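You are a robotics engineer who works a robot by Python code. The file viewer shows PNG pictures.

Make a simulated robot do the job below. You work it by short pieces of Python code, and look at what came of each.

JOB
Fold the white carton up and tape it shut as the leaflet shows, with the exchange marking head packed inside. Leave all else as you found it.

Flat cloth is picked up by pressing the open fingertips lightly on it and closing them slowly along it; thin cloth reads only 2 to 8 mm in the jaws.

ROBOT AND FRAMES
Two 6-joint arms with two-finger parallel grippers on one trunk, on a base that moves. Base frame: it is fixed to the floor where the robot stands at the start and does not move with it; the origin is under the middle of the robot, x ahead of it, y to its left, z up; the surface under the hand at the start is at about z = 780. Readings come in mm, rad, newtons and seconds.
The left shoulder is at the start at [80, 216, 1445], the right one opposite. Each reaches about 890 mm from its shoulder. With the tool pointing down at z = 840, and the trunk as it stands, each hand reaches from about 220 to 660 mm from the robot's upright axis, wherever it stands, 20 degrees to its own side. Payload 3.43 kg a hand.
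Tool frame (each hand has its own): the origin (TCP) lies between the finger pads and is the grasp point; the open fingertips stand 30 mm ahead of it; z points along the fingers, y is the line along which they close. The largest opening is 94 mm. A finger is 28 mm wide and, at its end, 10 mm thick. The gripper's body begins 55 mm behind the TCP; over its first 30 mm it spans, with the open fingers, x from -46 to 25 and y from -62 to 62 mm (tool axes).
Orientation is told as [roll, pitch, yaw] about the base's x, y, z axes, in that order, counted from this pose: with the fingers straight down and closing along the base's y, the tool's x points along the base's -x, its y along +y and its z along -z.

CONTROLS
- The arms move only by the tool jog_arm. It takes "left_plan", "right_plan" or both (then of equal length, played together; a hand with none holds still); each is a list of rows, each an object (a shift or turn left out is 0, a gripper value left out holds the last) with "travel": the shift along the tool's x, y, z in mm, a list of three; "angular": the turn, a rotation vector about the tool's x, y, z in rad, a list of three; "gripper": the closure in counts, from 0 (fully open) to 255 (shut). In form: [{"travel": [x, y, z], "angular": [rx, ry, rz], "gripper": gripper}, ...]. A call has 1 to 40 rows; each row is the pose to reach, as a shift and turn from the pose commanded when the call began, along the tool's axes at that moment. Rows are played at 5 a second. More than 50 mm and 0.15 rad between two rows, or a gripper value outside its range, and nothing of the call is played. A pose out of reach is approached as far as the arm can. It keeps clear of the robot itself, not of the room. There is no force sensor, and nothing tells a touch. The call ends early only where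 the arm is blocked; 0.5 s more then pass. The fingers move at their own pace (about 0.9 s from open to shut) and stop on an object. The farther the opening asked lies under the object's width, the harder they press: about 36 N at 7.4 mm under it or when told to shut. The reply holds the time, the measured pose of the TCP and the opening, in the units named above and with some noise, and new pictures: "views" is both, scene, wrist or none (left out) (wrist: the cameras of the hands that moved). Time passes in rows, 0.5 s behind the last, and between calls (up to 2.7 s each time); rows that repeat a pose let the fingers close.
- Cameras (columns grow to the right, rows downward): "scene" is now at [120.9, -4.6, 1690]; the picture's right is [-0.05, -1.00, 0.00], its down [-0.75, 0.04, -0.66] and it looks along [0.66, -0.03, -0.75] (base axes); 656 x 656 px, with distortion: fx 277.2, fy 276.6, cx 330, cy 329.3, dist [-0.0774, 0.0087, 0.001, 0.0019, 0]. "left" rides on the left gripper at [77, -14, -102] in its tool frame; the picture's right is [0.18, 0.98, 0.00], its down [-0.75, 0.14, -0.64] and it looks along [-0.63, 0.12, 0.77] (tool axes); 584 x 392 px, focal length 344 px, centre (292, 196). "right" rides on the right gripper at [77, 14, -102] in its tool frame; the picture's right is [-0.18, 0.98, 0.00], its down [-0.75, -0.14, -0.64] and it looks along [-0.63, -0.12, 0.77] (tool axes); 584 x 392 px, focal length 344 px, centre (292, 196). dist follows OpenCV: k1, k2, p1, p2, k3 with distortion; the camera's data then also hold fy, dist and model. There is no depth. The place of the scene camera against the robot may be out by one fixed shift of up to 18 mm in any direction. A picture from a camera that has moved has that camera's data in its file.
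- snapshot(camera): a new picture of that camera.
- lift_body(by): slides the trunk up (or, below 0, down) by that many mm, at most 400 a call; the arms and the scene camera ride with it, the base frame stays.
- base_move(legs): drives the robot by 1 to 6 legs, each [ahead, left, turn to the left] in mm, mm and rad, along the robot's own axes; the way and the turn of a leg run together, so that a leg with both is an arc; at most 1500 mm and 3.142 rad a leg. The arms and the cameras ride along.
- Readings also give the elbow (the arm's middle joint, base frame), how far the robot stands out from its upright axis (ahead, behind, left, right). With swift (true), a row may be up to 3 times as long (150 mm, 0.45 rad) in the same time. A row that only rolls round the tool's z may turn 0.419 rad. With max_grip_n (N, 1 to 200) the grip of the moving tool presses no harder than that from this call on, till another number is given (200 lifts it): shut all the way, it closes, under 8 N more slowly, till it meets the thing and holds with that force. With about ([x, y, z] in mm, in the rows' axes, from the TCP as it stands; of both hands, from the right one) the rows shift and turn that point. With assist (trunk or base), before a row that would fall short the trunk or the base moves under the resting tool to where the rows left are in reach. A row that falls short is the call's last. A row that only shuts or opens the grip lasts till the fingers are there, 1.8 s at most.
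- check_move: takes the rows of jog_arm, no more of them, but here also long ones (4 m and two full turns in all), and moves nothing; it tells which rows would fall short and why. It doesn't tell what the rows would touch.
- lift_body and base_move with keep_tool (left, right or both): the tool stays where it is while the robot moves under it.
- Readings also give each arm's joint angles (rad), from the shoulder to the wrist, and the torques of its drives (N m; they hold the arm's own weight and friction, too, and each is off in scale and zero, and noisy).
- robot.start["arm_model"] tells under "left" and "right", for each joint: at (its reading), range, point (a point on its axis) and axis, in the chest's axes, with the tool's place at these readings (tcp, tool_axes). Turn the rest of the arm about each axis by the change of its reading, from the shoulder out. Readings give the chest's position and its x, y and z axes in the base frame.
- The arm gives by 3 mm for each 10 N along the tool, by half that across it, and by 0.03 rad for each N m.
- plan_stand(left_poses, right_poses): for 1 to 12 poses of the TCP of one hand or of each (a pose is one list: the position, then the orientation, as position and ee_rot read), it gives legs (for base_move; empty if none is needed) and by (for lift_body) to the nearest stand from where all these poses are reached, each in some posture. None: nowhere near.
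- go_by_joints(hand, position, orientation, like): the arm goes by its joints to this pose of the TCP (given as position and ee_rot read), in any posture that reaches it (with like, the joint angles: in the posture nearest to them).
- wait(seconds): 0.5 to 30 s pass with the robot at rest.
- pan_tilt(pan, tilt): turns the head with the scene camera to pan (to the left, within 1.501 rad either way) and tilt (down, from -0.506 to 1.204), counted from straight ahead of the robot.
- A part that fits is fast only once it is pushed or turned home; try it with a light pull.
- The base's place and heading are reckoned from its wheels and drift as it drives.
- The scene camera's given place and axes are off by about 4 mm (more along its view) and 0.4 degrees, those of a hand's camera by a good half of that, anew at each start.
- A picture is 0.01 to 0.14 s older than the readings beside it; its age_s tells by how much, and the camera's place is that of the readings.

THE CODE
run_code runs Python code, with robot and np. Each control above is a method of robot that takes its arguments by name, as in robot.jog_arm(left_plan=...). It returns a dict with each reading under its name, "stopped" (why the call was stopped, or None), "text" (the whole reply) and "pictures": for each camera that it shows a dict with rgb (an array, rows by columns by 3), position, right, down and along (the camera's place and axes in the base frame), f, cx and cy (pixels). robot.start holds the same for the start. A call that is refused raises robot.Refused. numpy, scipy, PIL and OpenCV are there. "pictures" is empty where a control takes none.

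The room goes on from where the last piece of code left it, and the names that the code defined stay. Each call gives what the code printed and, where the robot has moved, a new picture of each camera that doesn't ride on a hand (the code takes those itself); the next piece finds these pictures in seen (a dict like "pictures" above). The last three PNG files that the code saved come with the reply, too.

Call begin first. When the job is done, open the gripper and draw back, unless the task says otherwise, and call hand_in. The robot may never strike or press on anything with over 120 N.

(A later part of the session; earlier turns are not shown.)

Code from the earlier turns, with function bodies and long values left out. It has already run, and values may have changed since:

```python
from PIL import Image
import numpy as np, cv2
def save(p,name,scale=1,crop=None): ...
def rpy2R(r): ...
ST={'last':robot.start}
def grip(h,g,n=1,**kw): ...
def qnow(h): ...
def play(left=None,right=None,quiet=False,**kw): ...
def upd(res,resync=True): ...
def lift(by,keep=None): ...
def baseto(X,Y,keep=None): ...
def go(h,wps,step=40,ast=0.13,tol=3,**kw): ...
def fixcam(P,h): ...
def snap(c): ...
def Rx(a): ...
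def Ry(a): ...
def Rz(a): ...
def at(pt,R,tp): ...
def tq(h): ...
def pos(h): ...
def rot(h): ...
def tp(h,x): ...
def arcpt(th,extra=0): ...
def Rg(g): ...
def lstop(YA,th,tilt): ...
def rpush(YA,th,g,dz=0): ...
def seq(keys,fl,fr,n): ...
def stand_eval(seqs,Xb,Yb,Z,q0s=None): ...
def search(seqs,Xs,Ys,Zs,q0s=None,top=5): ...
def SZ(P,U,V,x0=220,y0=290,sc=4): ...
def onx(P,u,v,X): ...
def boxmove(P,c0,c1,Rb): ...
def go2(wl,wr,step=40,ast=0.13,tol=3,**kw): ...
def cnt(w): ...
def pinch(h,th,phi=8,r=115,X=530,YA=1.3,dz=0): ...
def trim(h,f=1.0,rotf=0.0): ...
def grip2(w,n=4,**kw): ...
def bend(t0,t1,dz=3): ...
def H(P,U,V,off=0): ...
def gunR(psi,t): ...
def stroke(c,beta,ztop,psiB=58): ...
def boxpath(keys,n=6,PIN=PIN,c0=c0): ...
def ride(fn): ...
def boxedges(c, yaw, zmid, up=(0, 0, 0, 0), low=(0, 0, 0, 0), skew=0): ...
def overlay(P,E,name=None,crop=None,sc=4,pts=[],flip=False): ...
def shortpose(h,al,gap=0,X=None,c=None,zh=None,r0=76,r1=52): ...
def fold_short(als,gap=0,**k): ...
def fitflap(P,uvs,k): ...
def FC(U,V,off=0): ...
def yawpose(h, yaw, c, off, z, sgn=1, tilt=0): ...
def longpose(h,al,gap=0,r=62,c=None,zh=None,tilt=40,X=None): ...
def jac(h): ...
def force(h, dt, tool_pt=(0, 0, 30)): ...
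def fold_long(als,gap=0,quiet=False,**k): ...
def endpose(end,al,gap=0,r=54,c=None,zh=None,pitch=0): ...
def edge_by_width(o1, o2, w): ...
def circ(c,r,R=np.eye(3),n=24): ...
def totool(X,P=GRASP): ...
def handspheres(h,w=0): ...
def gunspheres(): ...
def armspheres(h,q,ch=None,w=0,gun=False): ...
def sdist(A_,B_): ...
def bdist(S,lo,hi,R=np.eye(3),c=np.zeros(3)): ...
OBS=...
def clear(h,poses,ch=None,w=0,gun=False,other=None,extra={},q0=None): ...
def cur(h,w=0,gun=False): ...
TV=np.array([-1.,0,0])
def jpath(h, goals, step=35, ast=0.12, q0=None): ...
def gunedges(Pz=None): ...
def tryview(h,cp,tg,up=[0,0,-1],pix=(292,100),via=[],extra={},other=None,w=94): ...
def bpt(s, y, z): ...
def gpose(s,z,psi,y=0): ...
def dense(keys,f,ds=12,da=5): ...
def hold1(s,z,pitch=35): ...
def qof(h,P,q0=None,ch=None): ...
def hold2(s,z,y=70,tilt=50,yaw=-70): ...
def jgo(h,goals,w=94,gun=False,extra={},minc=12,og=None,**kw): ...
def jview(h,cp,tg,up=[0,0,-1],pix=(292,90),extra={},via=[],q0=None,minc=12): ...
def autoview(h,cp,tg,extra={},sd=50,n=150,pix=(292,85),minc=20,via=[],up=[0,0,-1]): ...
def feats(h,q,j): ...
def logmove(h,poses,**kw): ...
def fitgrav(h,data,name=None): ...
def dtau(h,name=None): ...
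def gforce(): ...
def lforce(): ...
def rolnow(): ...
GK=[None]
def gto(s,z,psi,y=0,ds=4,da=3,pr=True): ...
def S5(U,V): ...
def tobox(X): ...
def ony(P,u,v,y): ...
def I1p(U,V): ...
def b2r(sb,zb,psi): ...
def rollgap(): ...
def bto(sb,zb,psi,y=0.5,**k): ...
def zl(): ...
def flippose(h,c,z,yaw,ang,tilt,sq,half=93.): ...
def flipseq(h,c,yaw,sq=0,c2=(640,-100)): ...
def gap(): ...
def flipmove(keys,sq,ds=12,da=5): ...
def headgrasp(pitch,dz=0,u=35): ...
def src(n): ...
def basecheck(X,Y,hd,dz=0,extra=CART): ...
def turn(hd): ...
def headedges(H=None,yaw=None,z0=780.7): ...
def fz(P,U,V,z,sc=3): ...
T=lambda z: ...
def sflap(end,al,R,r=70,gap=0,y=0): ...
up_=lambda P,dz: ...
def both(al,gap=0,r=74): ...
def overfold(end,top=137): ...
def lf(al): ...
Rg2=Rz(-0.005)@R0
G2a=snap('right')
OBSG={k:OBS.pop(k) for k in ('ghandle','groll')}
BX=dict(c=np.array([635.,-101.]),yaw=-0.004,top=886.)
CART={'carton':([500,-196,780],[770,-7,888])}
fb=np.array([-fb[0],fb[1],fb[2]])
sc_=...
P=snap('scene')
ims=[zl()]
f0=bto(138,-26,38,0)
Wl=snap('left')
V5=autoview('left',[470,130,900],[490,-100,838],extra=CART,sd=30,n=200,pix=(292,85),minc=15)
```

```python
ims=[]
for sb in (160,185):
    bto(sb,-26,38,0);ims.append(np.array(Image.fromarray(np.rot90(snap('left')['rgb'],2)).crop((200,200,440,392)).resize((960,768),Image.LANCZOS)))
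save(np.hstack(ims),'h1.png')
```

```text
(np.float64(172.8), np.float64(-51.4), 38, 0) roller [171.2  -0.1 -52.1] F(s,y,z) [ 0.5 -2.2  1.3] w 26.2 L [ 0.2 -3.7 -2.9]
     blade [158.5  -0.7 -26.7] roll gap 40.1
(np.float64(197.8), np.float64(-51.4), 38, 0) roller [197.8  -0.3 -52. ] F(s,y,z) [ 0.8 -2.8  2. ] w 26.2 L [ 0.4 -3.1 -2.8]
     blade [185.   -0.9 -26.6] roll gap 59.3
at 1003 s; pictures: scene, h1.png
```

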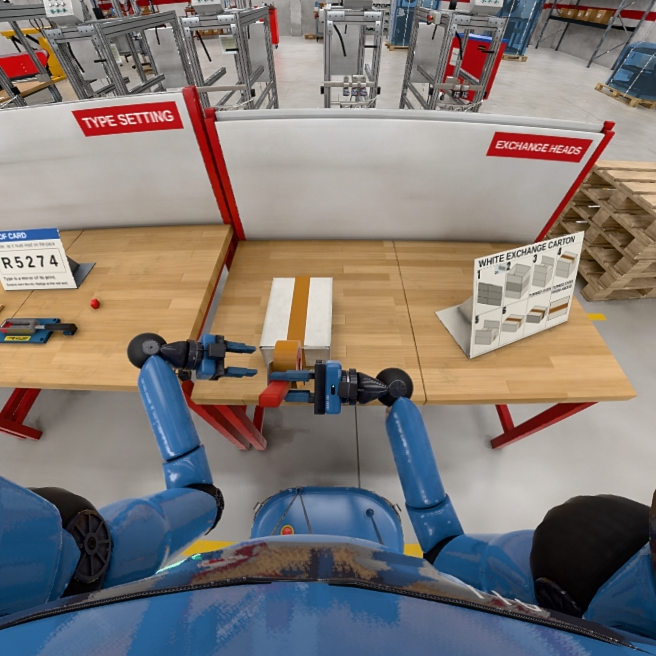

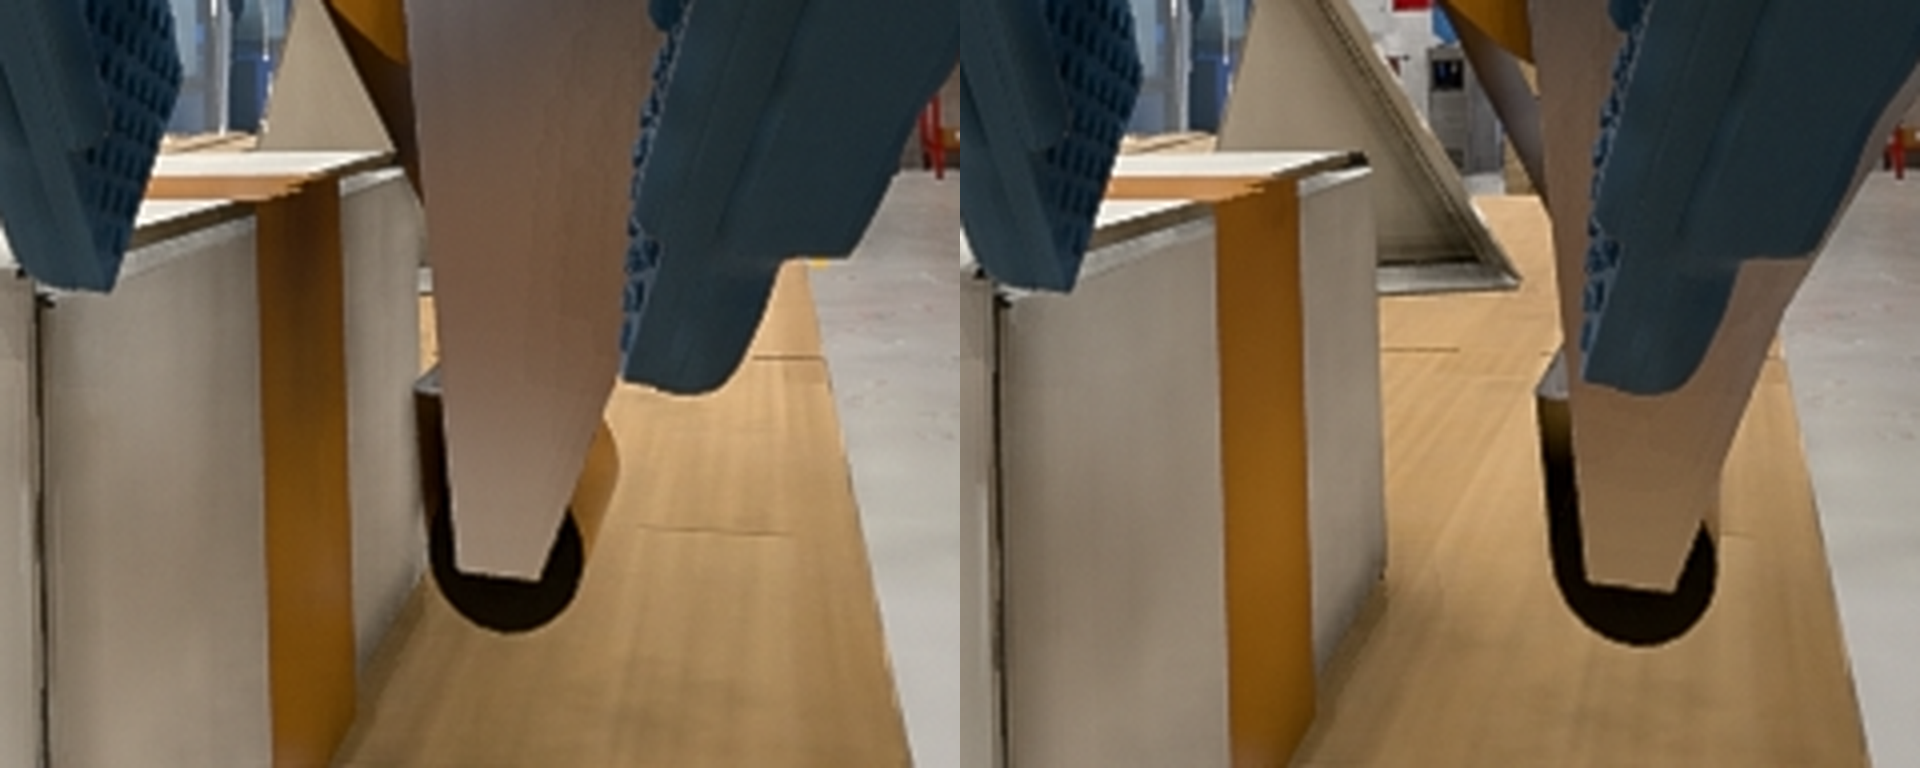

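```python
pp=dense([GK[0],(200,70,38,0),(170,100,0,-60),(60,100,0,-170)],gpose,20,6)
clear('right',pp,w=26,gun=True,other=cur('left',50),extra=CART)
play(right=pp)
print(qnow('left'))
q1=qnow('left').copy();q1[1]+=0.12;q1[2]+=0.12
jgo('left',[q1,np.array([0.2,0.3,2.1,0,-1.5,0])],extra=CART,minc=12)
if basecheck(3,-187,0.011,92)>15: ride(lambda:lift(92))
if basecheck(124,-190,0.011)>25: ride(lambda:baseto(124,-190))
upd(robot.wait(seconds=1.0));trim('left');trim('right');print(pos('right'),qnow('right'))
```

```text
right n=24 worst=0.0 margin=0.12 jump=0.10 min|q5|=1.29 {'bench': (59, 0), 'carton': (48, 0), 'other': (55, 0)}
 right p=[ 607.63  -278.762 1174.   ] rpy=[2.435 1.568 0.859] w=26.2 err=[0.619 1.895 0.05 ] aerr=[ 0.002 -0.002 -0.001] q=[0.166, 0.691, 0.0, 1.562, 1.669, -1.688, 2.258]
[ 0.417  0.068  2.044  1.04  -1.965 -1.4  ]
 left p=[ 611.931  142.494 1007.   ] rpy=[ 0.001 -0.899  0.211] w=49.6 err=[-0.133 -0.192  3.233] aerr=[0.001 0.001 0.002] q=[0.197, 0.302, 0.0, 2.103, -0.003, -1.506, 0.002]
{'l-carton': 89, 'r-leaflet': 82, 'r-carton': 48}
chest [   2.237 -187.482 1347.   ] heading 0.01100000000000001
{'l-carton': 84, 'r-leaflet': 95}
chest [ 123.915 -189.854 1347.   ] heading 0.009000000000000008
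chest [ 122.118 -189.227 1346.4  ] heading 0.009000000000000008
[ 727.365 -282.442 1265.6  ] [ 0.168  0.695  1.566  1.67  -1.688  2.264]
at 1017 s; pictures: scene
```

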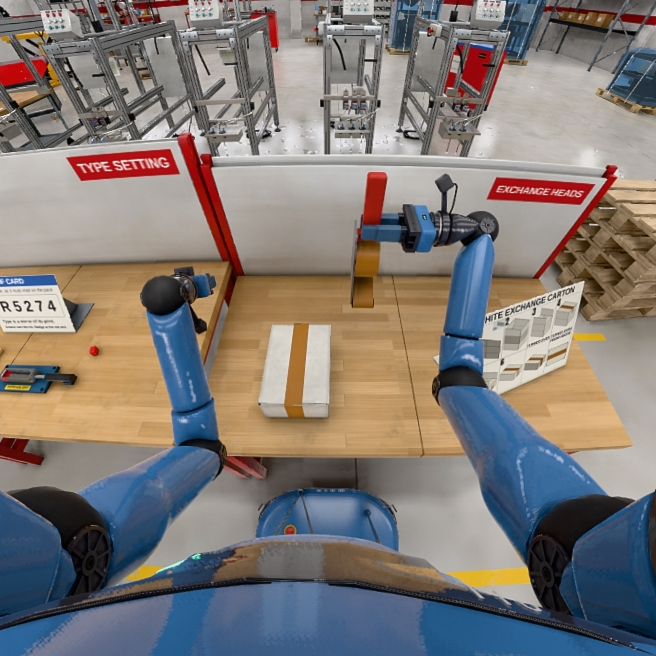

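```python
V6=None
for cp_,sd in (([850,130,960],35),([830,150,980],50)):
    try:
        V6=autoview('left',cp_,[770,-100,840],extra=CART,sd=sd,n=250,pix=(292,85));break
    except RuntimeError as ex: print(ex)
if V6: save(np.rot90(V6['rgb'],2).copy(),'h1.png',3)
```

```text
camera at [832.317 134.979 974.231]
at 1022 s; pictures: scene, h1.png
```

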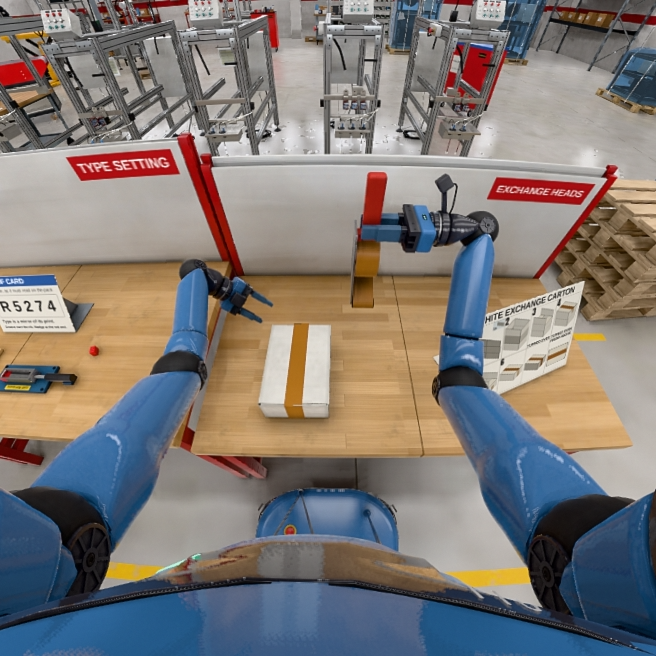

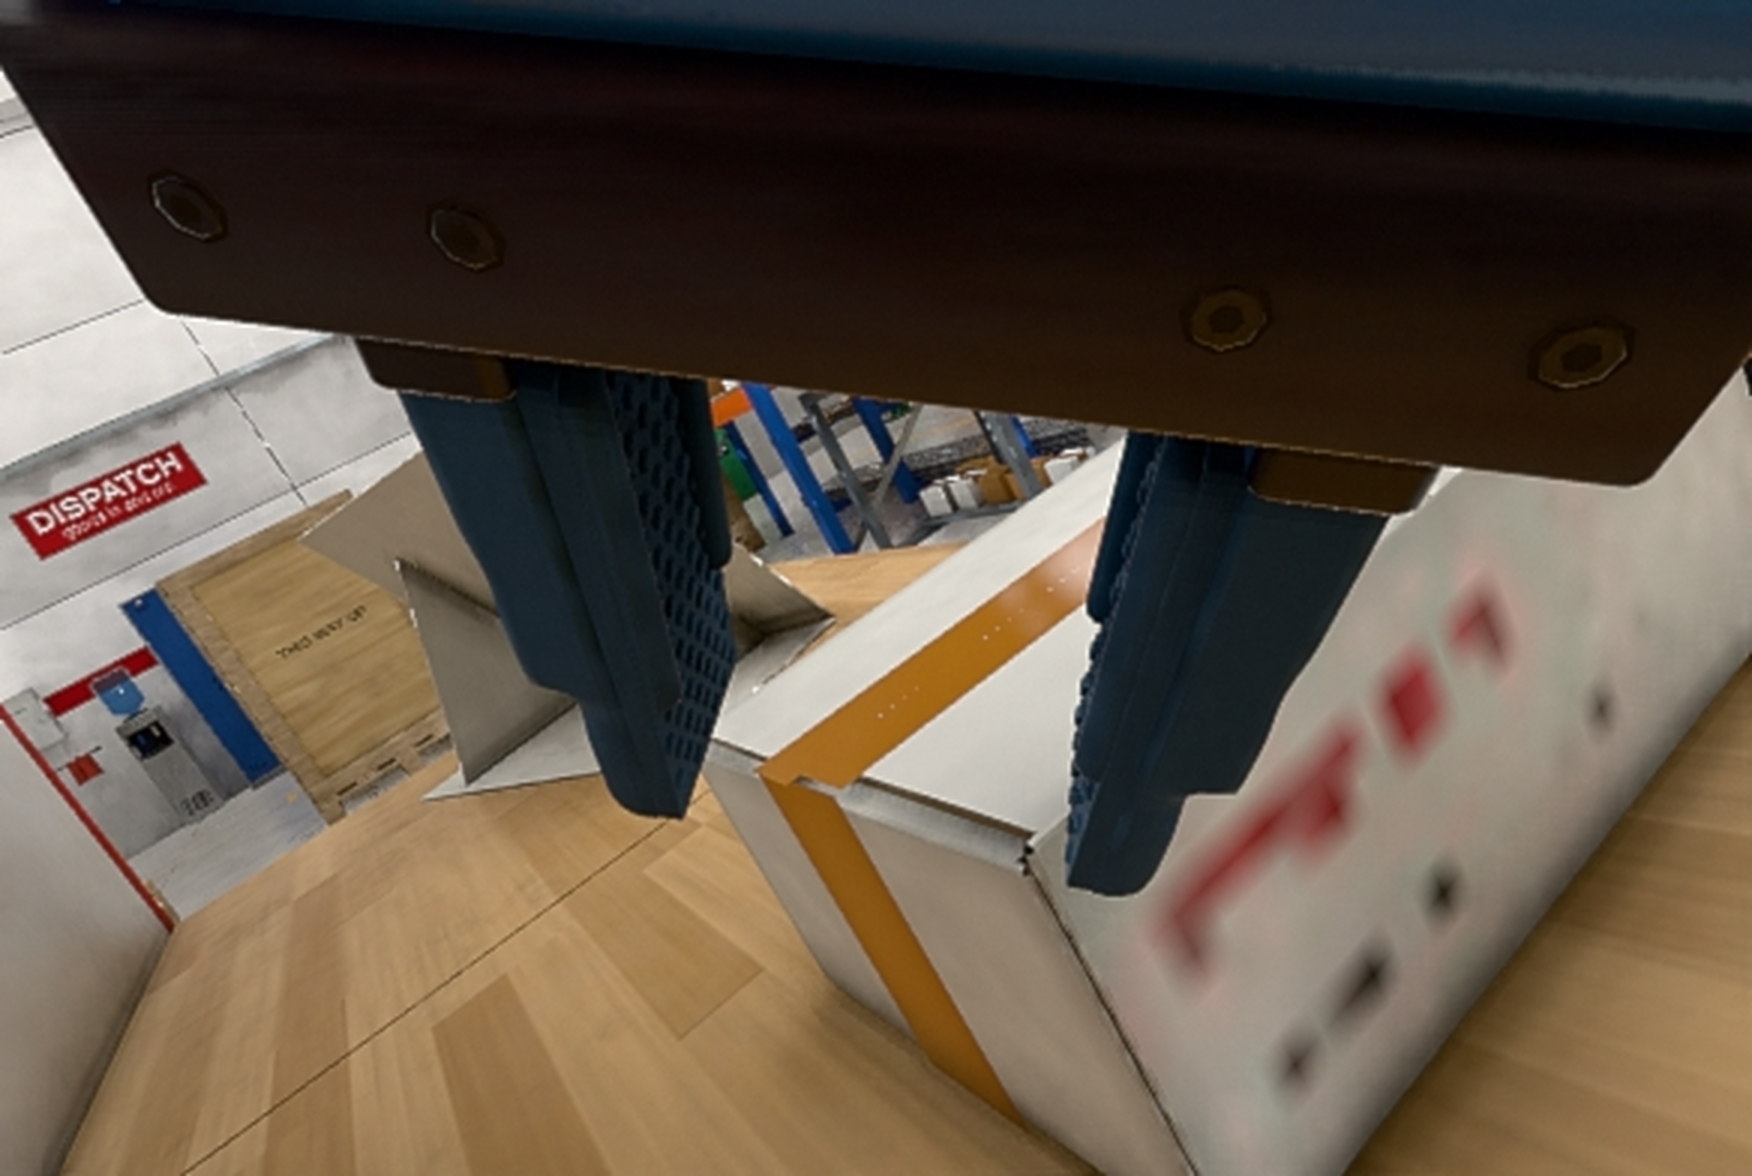

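```python
jgo('left',[np.array([0.2,0.6,1.6,0.3,-1.5,-0.3]),np.array([0.2,0.3,2.1,0,-1.5,0])],extra=CART,minc=12)
jgo('right',[([700,-290,1230],gunR(0,TV)),([740,-393,1010],rpy2R([0,-0.35,0]),np.array([-0.03,0.45,1.75,0,-1.85,0.03]))],extra=CART,minc=20)
go('right',[([765,-391.5,900],Rg2),([770,-391.5,850],Rg2)],step=15);trim('right',0.6)
go('right',[([770,-391.5,830],Rg2)],step=6);tR0=tq('right')
for z in (826,823.5,822,821,820,819,818):
    go('right',[([770,-391.5,z],Rg2)],step=2,quiet=True);f=force('right',tq('right')-tR0,[-60,0,30]);print(z,np.round(pos('right'),1),np.round(f,1))
    if f[2]<-2.5: break
Gp=snap('right');save(np.hstack([np.rot90(G2a['rgb'],2),np.rot90(Gp['rgb'],2)]),'h1.png',1.6)
```

```text
left p=[ 732.123  142.533 1094.1  ] rpy=[ 0.002 -0.898  0.205] w=49.6 err=[-0.566  1.836  1.452] aerr=[ 0.001  0.002 -0.003] q=[0.208, 0.298, 0.0, 2.101, 0.01, -1.503, -0.01]
 right p=[ 741.039 -391.916 1008.6  ] rpy=[-0.003 -0.338  0.003] w=26.2 err=[ 1.039  1.084 -1.4  ] aerr=[-0.003  0.012  0.002] q=[-0.017, 0.457, 0.0, 1.768, -0.012, -1.887, 0.019]
 right p=[ 770.767 -391.396  850.   ] rpy=[ 0.002  0.004 -0.006] w=26.2 err=[ 0.767  0.104 -0.   ] aerr=[ 0.002  0.004 -0.001] q=[-0.014, 0.646, 0.0, 0.963, 0.0, -1.613, 0.03]
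 right p=[ 769.615 -391.061  830.   ] rpy=[ 0.002  0.004 -0.006] w=26.2 err=[-0.385  0.439 -0.   ] aerr=[ 0.002  0.004 -0.001] q=[-0.014, 0.654, 0.0, 0.885, 0.002, -1.543, 0.028]
826 [ 769.9 -389.8  824.2] [-0.9 -0.1  0.6]
823.5 [ 770.3 -391.5  823.8] [ 0.1 -0.  -0.9]
822 [ 769.6 -391.4  820.8] [-0.5 -0.   0. ]
821 [ 769.5 -391.2  819.7] [-0.5 -0.2 -0.4]
820 [ 769.5 -391.3  819.2] [-0.3  0.1 -1.2]
819 [ 769.9 -390.9  820.1] [ 1.5  0.2 -5.1]
at 1039 s; pictures: scene, h1.png
```

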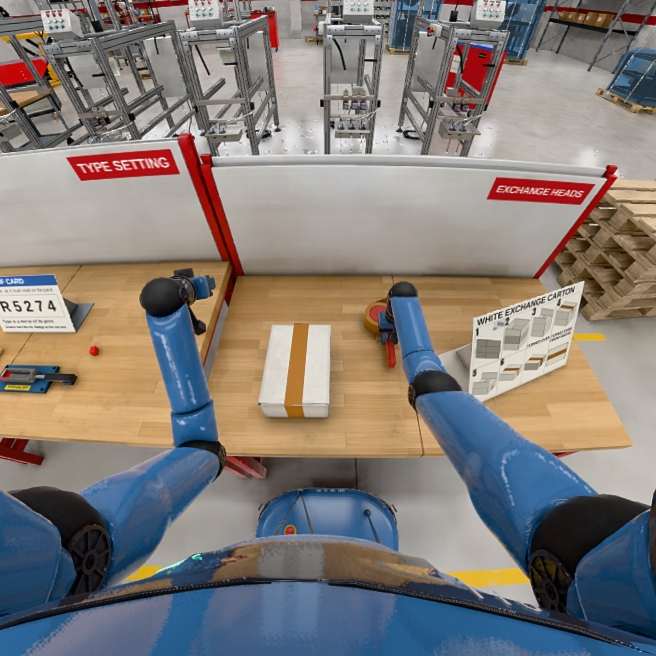

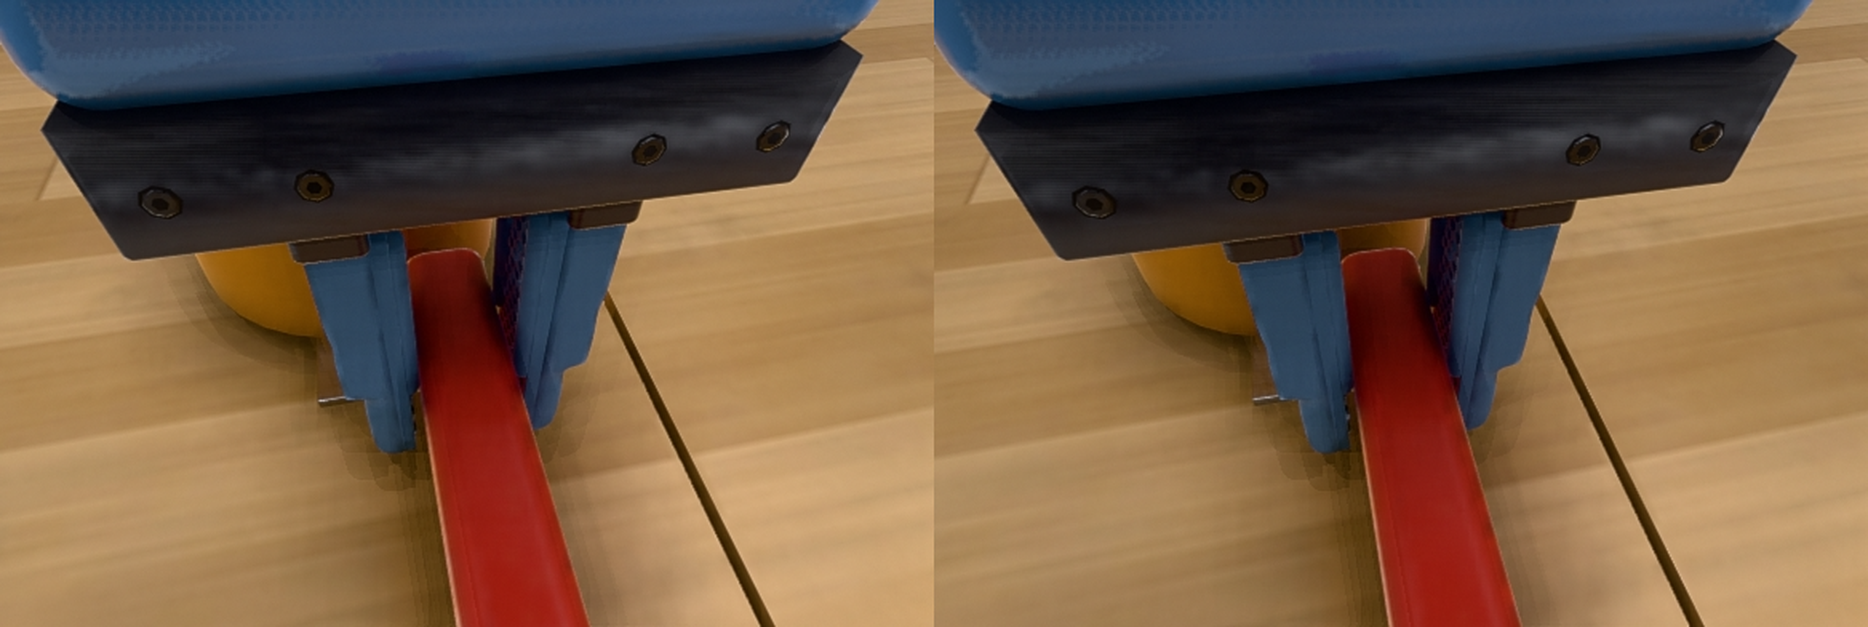

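```python
grip('right',cnt(34),2);grip('right',cnt(55),2)
go('right',[([770,-391.5,860],Rg2),([765,-391.5,920],Rg2)],step=12)
ST['gun']=False;OBS.update(OBSG);grip('right',0,1)
V7=autoview('right',[640,-370,960],[665,-660,910],extra=CART,sd=30,n=250,pix=(292,80))
save(np.rot90(V7['rgb'],2).copy(),'h1.png',3)
P=snap('scene');save(P,'s.png',4,crop=(230,250,620,450))
```

```text
right p=[ 769.899 -391.873  818.3  ] rpy=[ 0.001 -0.002 -0.006] w=34.3 err=[-0.101 -0.373 -0.7  ] aerr=[ 0.001 -0.002 -0.001] q=[-0.012, 0.663, 0.0, 0.833, 0.002, -1.496, 0.026]
 right p=[ 768.58  -392.114  818.5  ] rpy=[ 0.001  0.    -0.006] w=55.2 err=[-1.42  -0.614 -0.5  ] aerr=[ 0.001 -0.    -0.001] q=[-0.012, 0.66, 0.0, 0.84, 0.002, -1.497, 0.028]
 right p=[ 764.744 -392.769  920.3  ] rpy=[ 0.001 -0.002 -0.006] w=55.2 err=[-0.256 -1.269  0.3  ] aerr=[ 0.001 -0.002 -0.001] q=[-0.012, 0.634, 0.0, 1.203, 0.002, -1.834, 0.028]
 right p=[ 765.06  -392.757  919.8  ] rpy=[ 0.001 -0.002 -0.006] w=94.1 err=[ 0.06  -1.257 -0.2  ] aerr=[ 0.001 -0.002 -0.001] q=[-0.012, 0.635, 0.0, 1.199, 0.002, -1.834, 0.028]
camera at [ 636.441 -365.117  959.5  ]
at 1048 s; pictures: scene, h1.png, s.png
```

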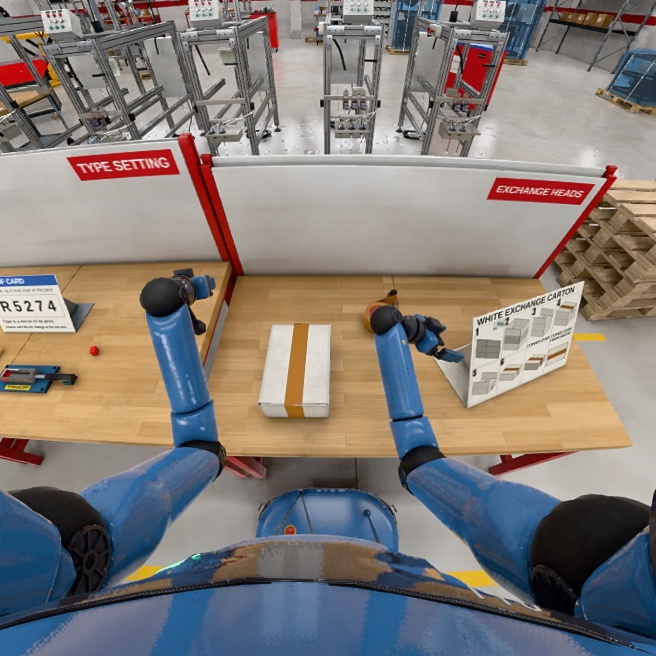

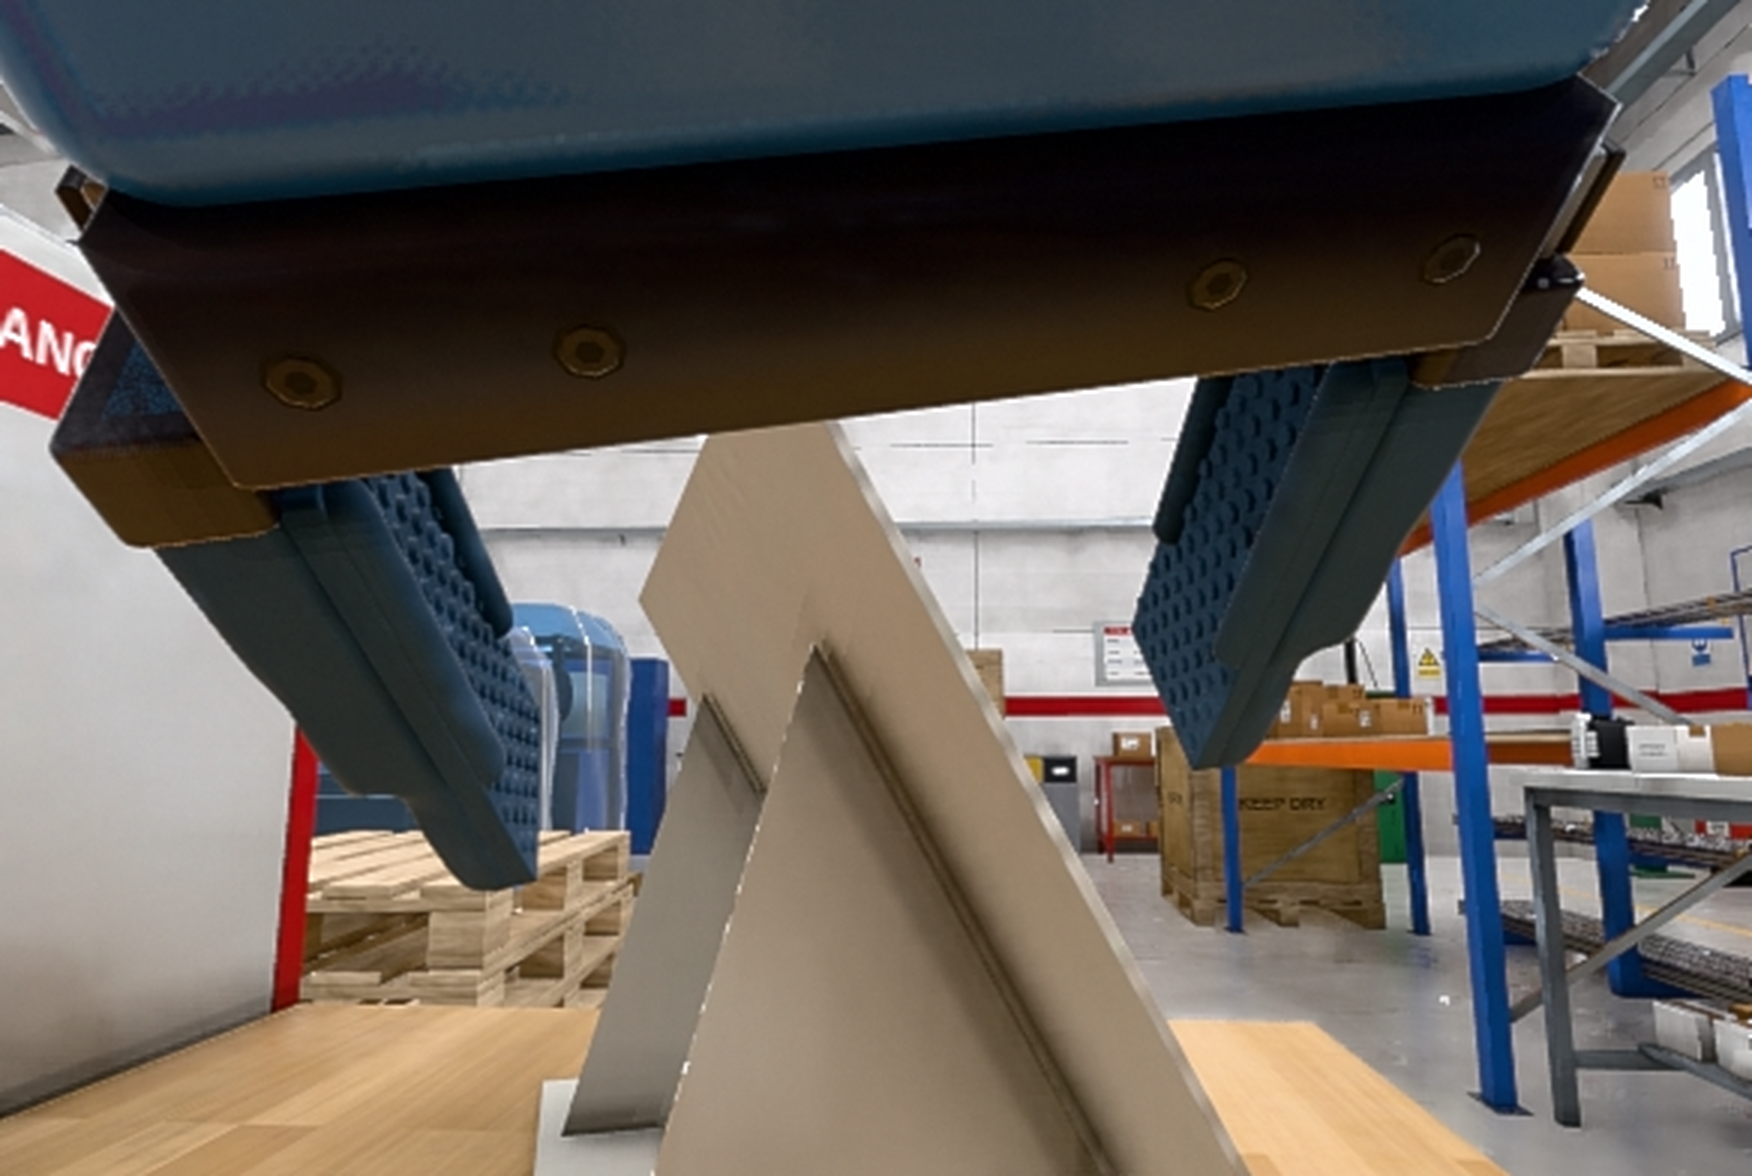

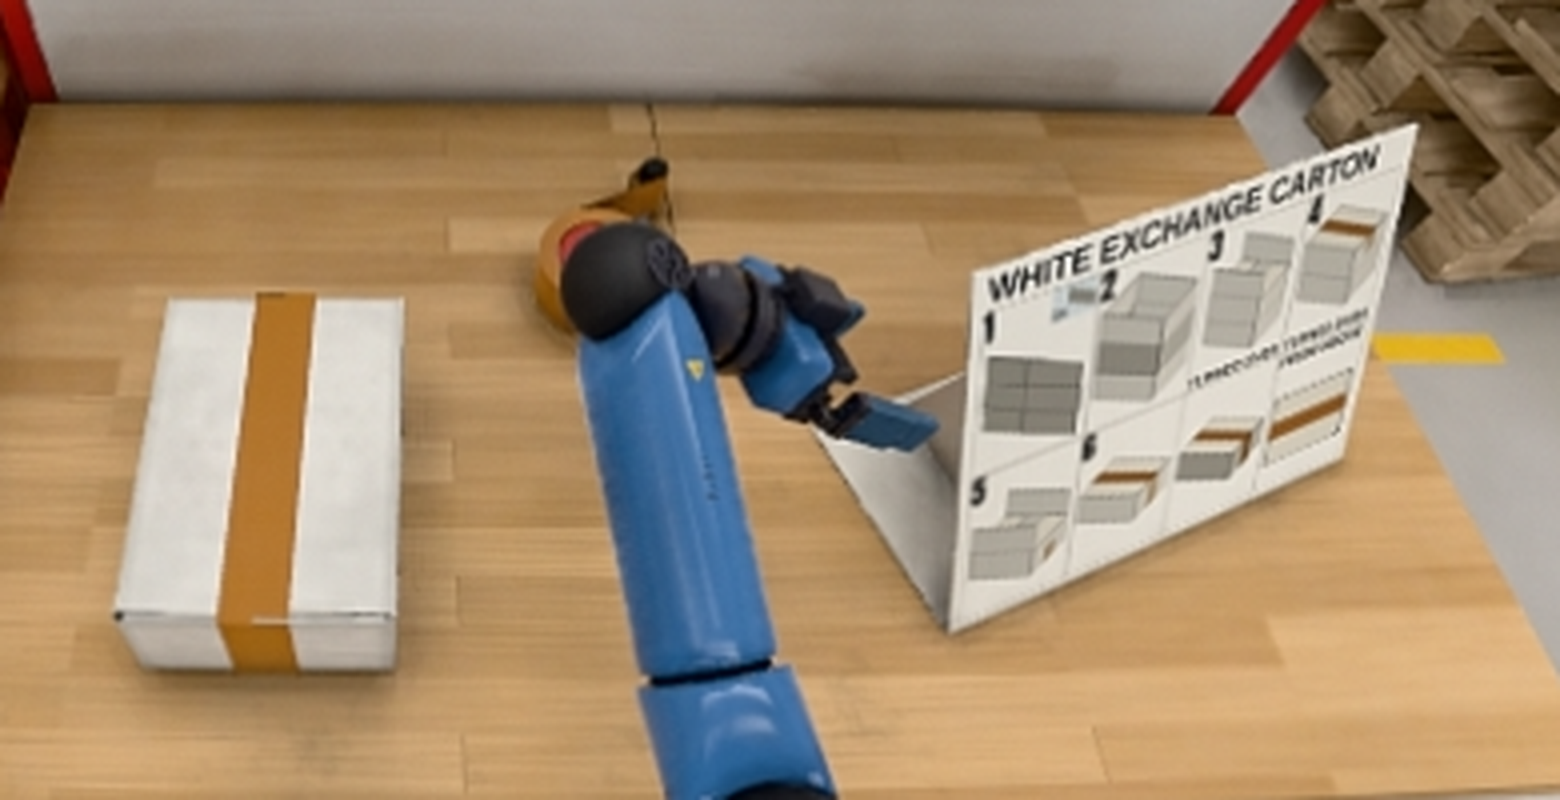

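```python
q1=qnow('right').copy();print(q1);q1[1]+=0.1;q1[2]+=0.2
jgo('right',[q1,np.array([0.0,0.35,2.1,0,-1.6,0])],extra=CART,minc=15)
V8=autoview('right',[520,-380,990],[634,-130,850],extra=CART,sd=30,n=200,pix=(292,85),minc=30)
jgo('right',[np.array([0.05,0.3,2.2,0,-1.6,0])],extra=CART,minc=15)
grip('left',0,1);print(ST['last']['left_width'],ST['last']['right_width'])
if basecheck(20,-130,0.009)>30: ride(lambda:baseto(20,-130))
upd(robot.wait(seconds=8))
save(np.rot90(V8['rgb'],2).copy(),'h1.png',2.5)
P=snap('scene');save(P,'s.png',3,crop=(0,200,640,460))
save(robot.start['pictures']['scene']['rgb'],'s0.png',2)
```

```text
[-0.176  0.255  1.667 -1.077 -1.824  1.127]
 right p=[ 748.706 -400.29  1106.5  ] rpy=[-0.003 -0.849  0.019] w=94.1 err=[-0.131 -0.944  1.203] aerr=[-0.002  0.001  0.007] q=[0.003, 0.354, 0.0, 2.096, 0.003, -1.604, -0.009]
camera at [ 517.942 -385.922  990.051]
 right p=[ 727.047 -426.067 1117.3  ] rpy=[-0.001 -0.897 -0.033] w=94.1 err=[-0.051 -0.374  0.408] aerr=[-0.     0.003  0.006] q=[0.052, 0.307, 0.0, 2.196, 0.003, -1.604, -0.005]
 left p=[ 731.308  141.521 1091.9  ] rpy=[ 0.001 -0.897  0.21 ] w=93.8 err=[-1.382  0.823 -0.748] aerr=[-0.     0.003  0.001] q=[0.204, 0.298, 0.0, 2.101, 0.0, -1.503, -0.002]
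93.8 94.1
{'l-carton': 85}
chest [  23.773 -132.405 1347.5  ] heading 0.006000000000000005
chest [  20.023 -129.544 1347.3  ] heading 0.01100000000000001
at 1067 s; pictures: scene, h1.png, s.png, s0.png
```

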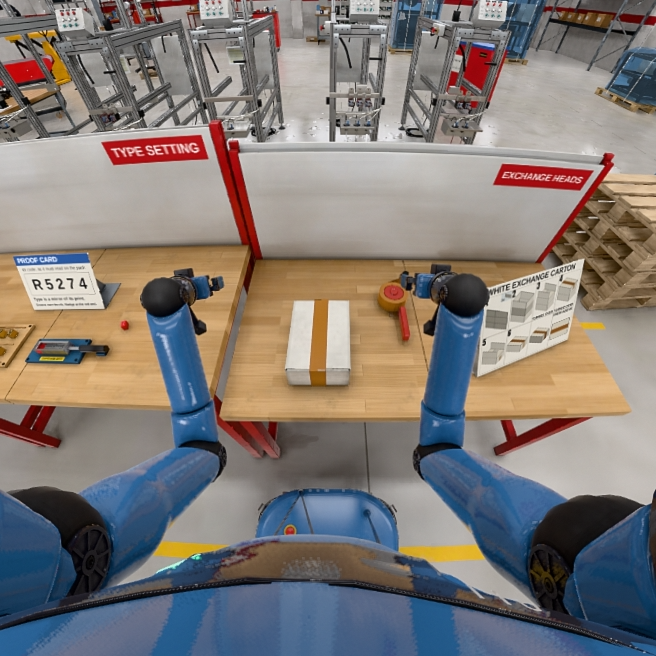

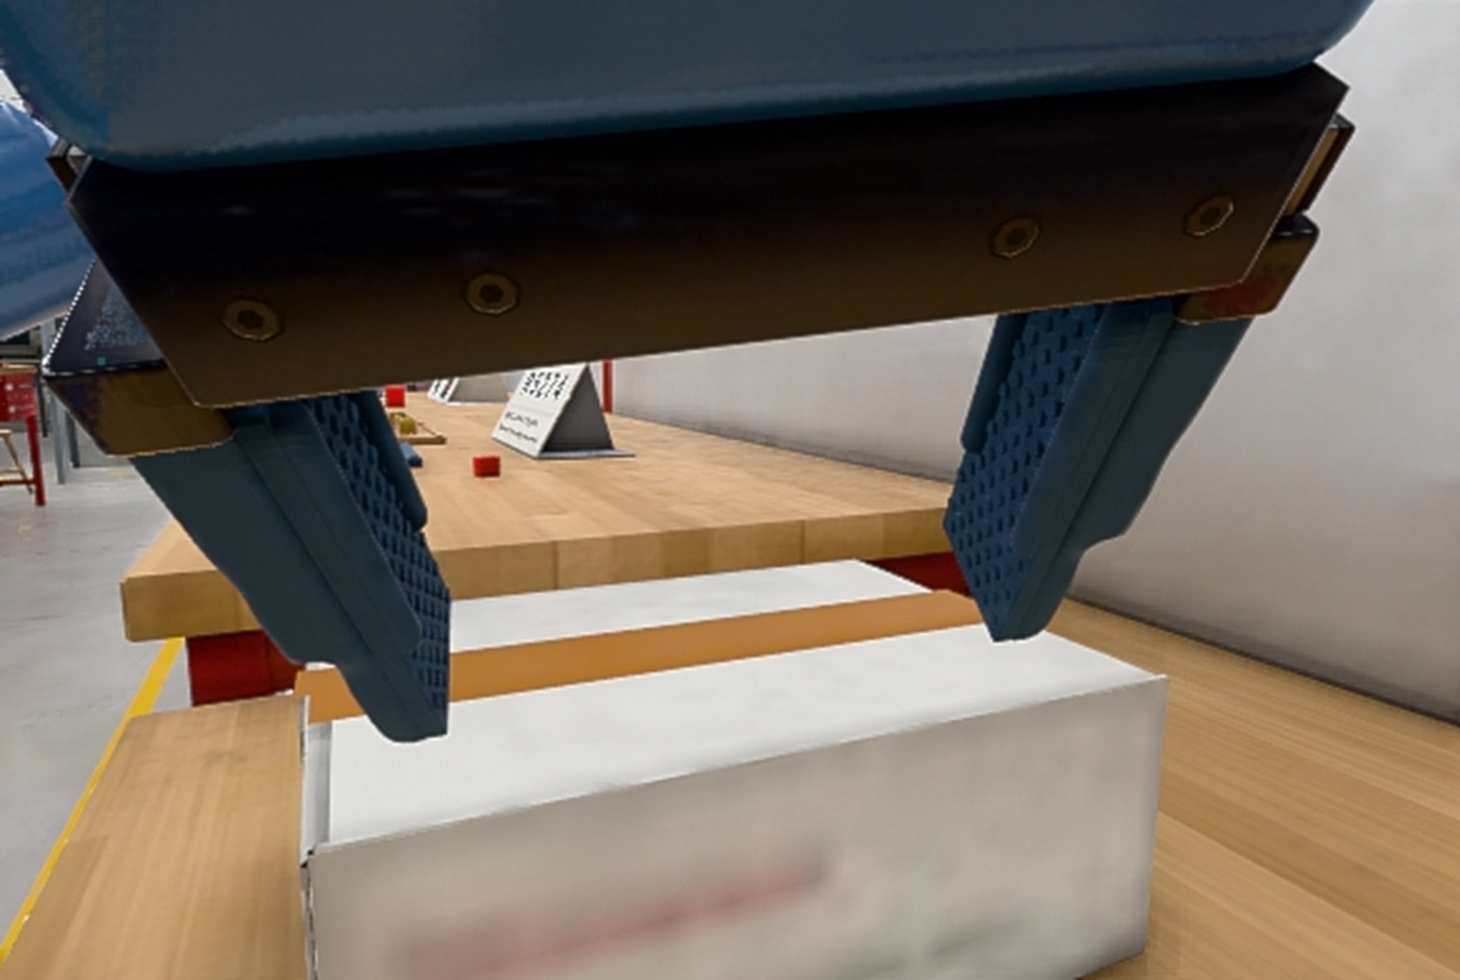

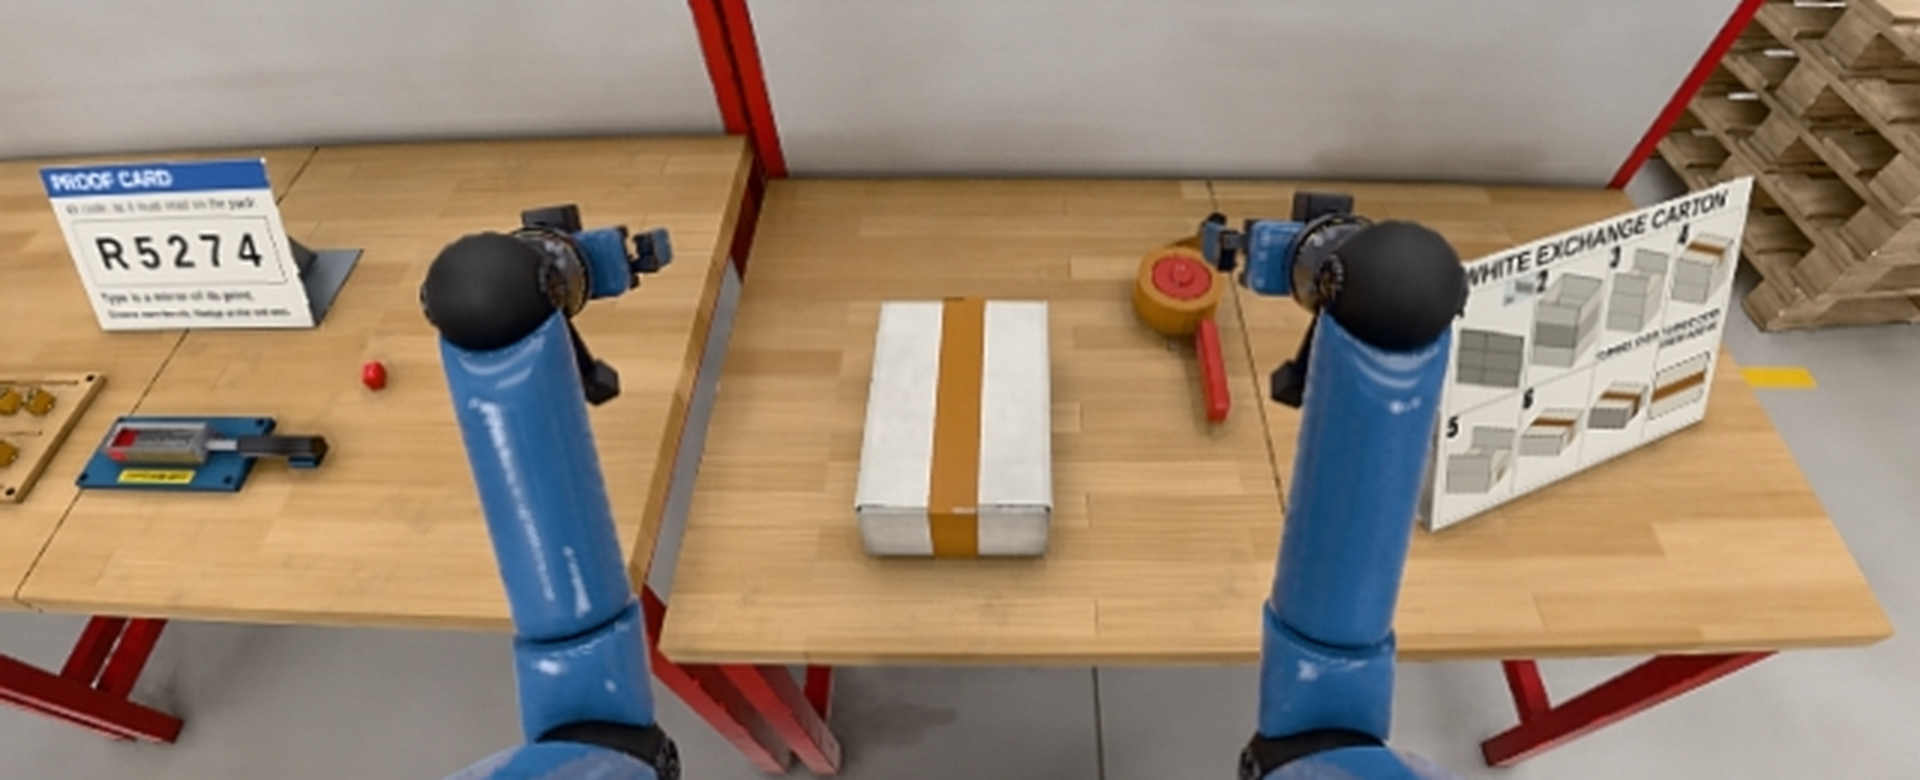

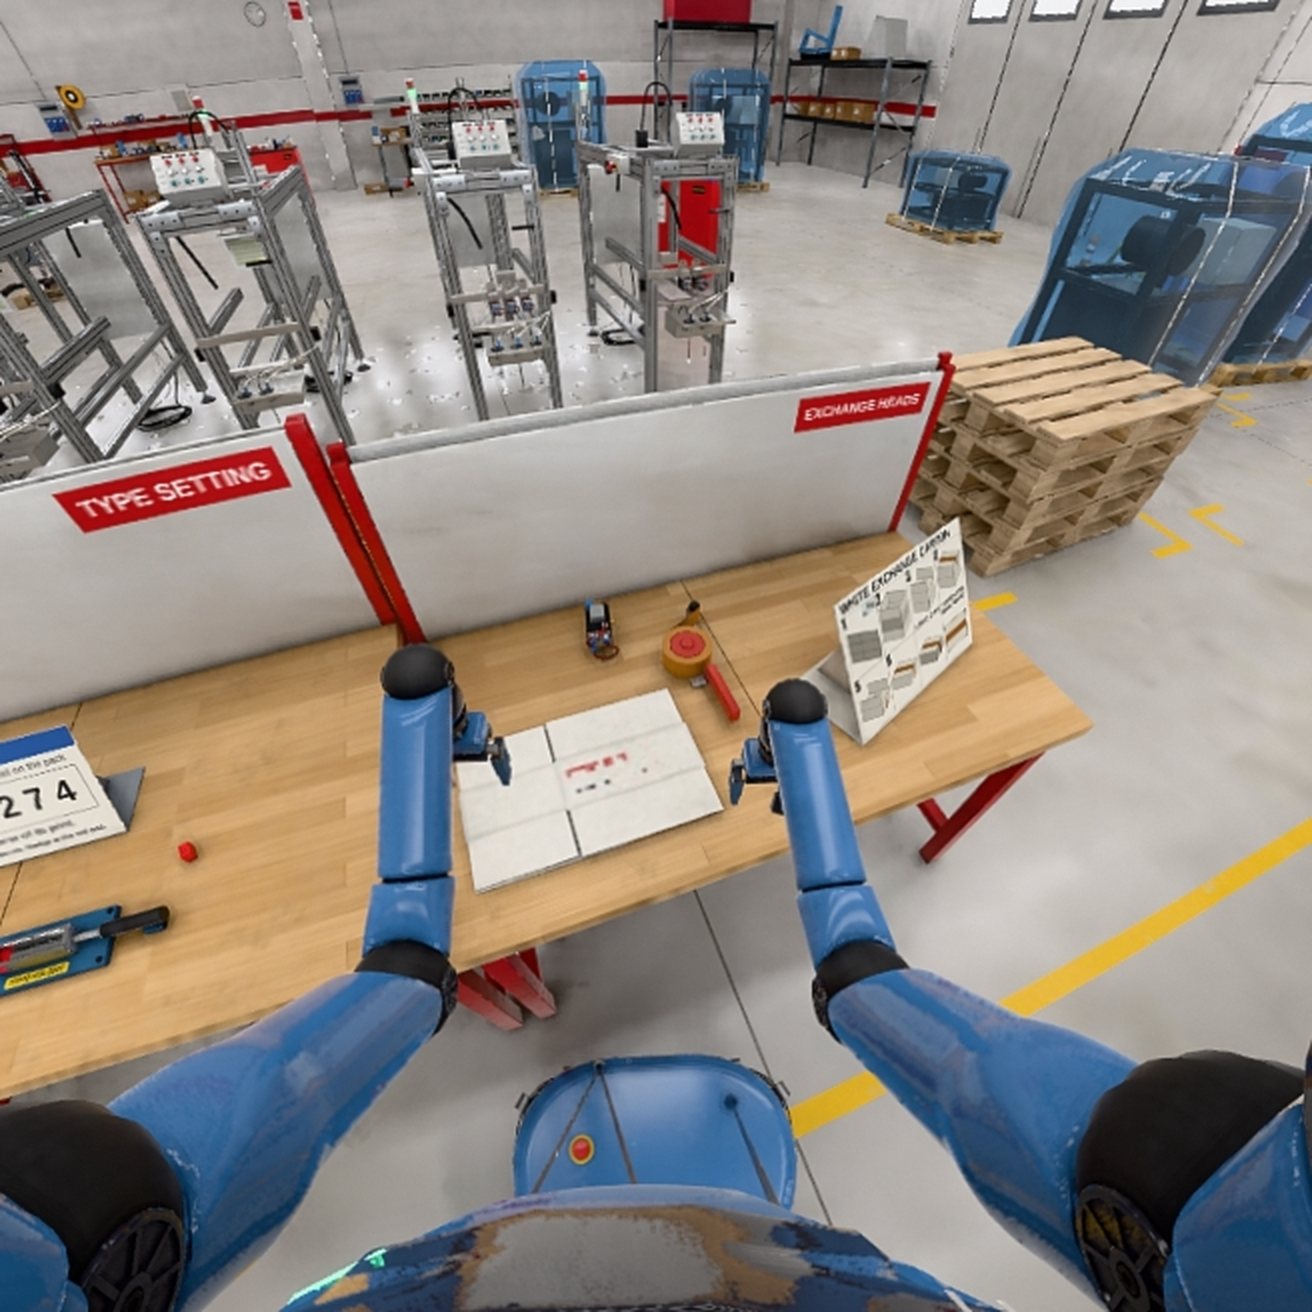

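Request:
hand_in()

```text
Handed in.
```

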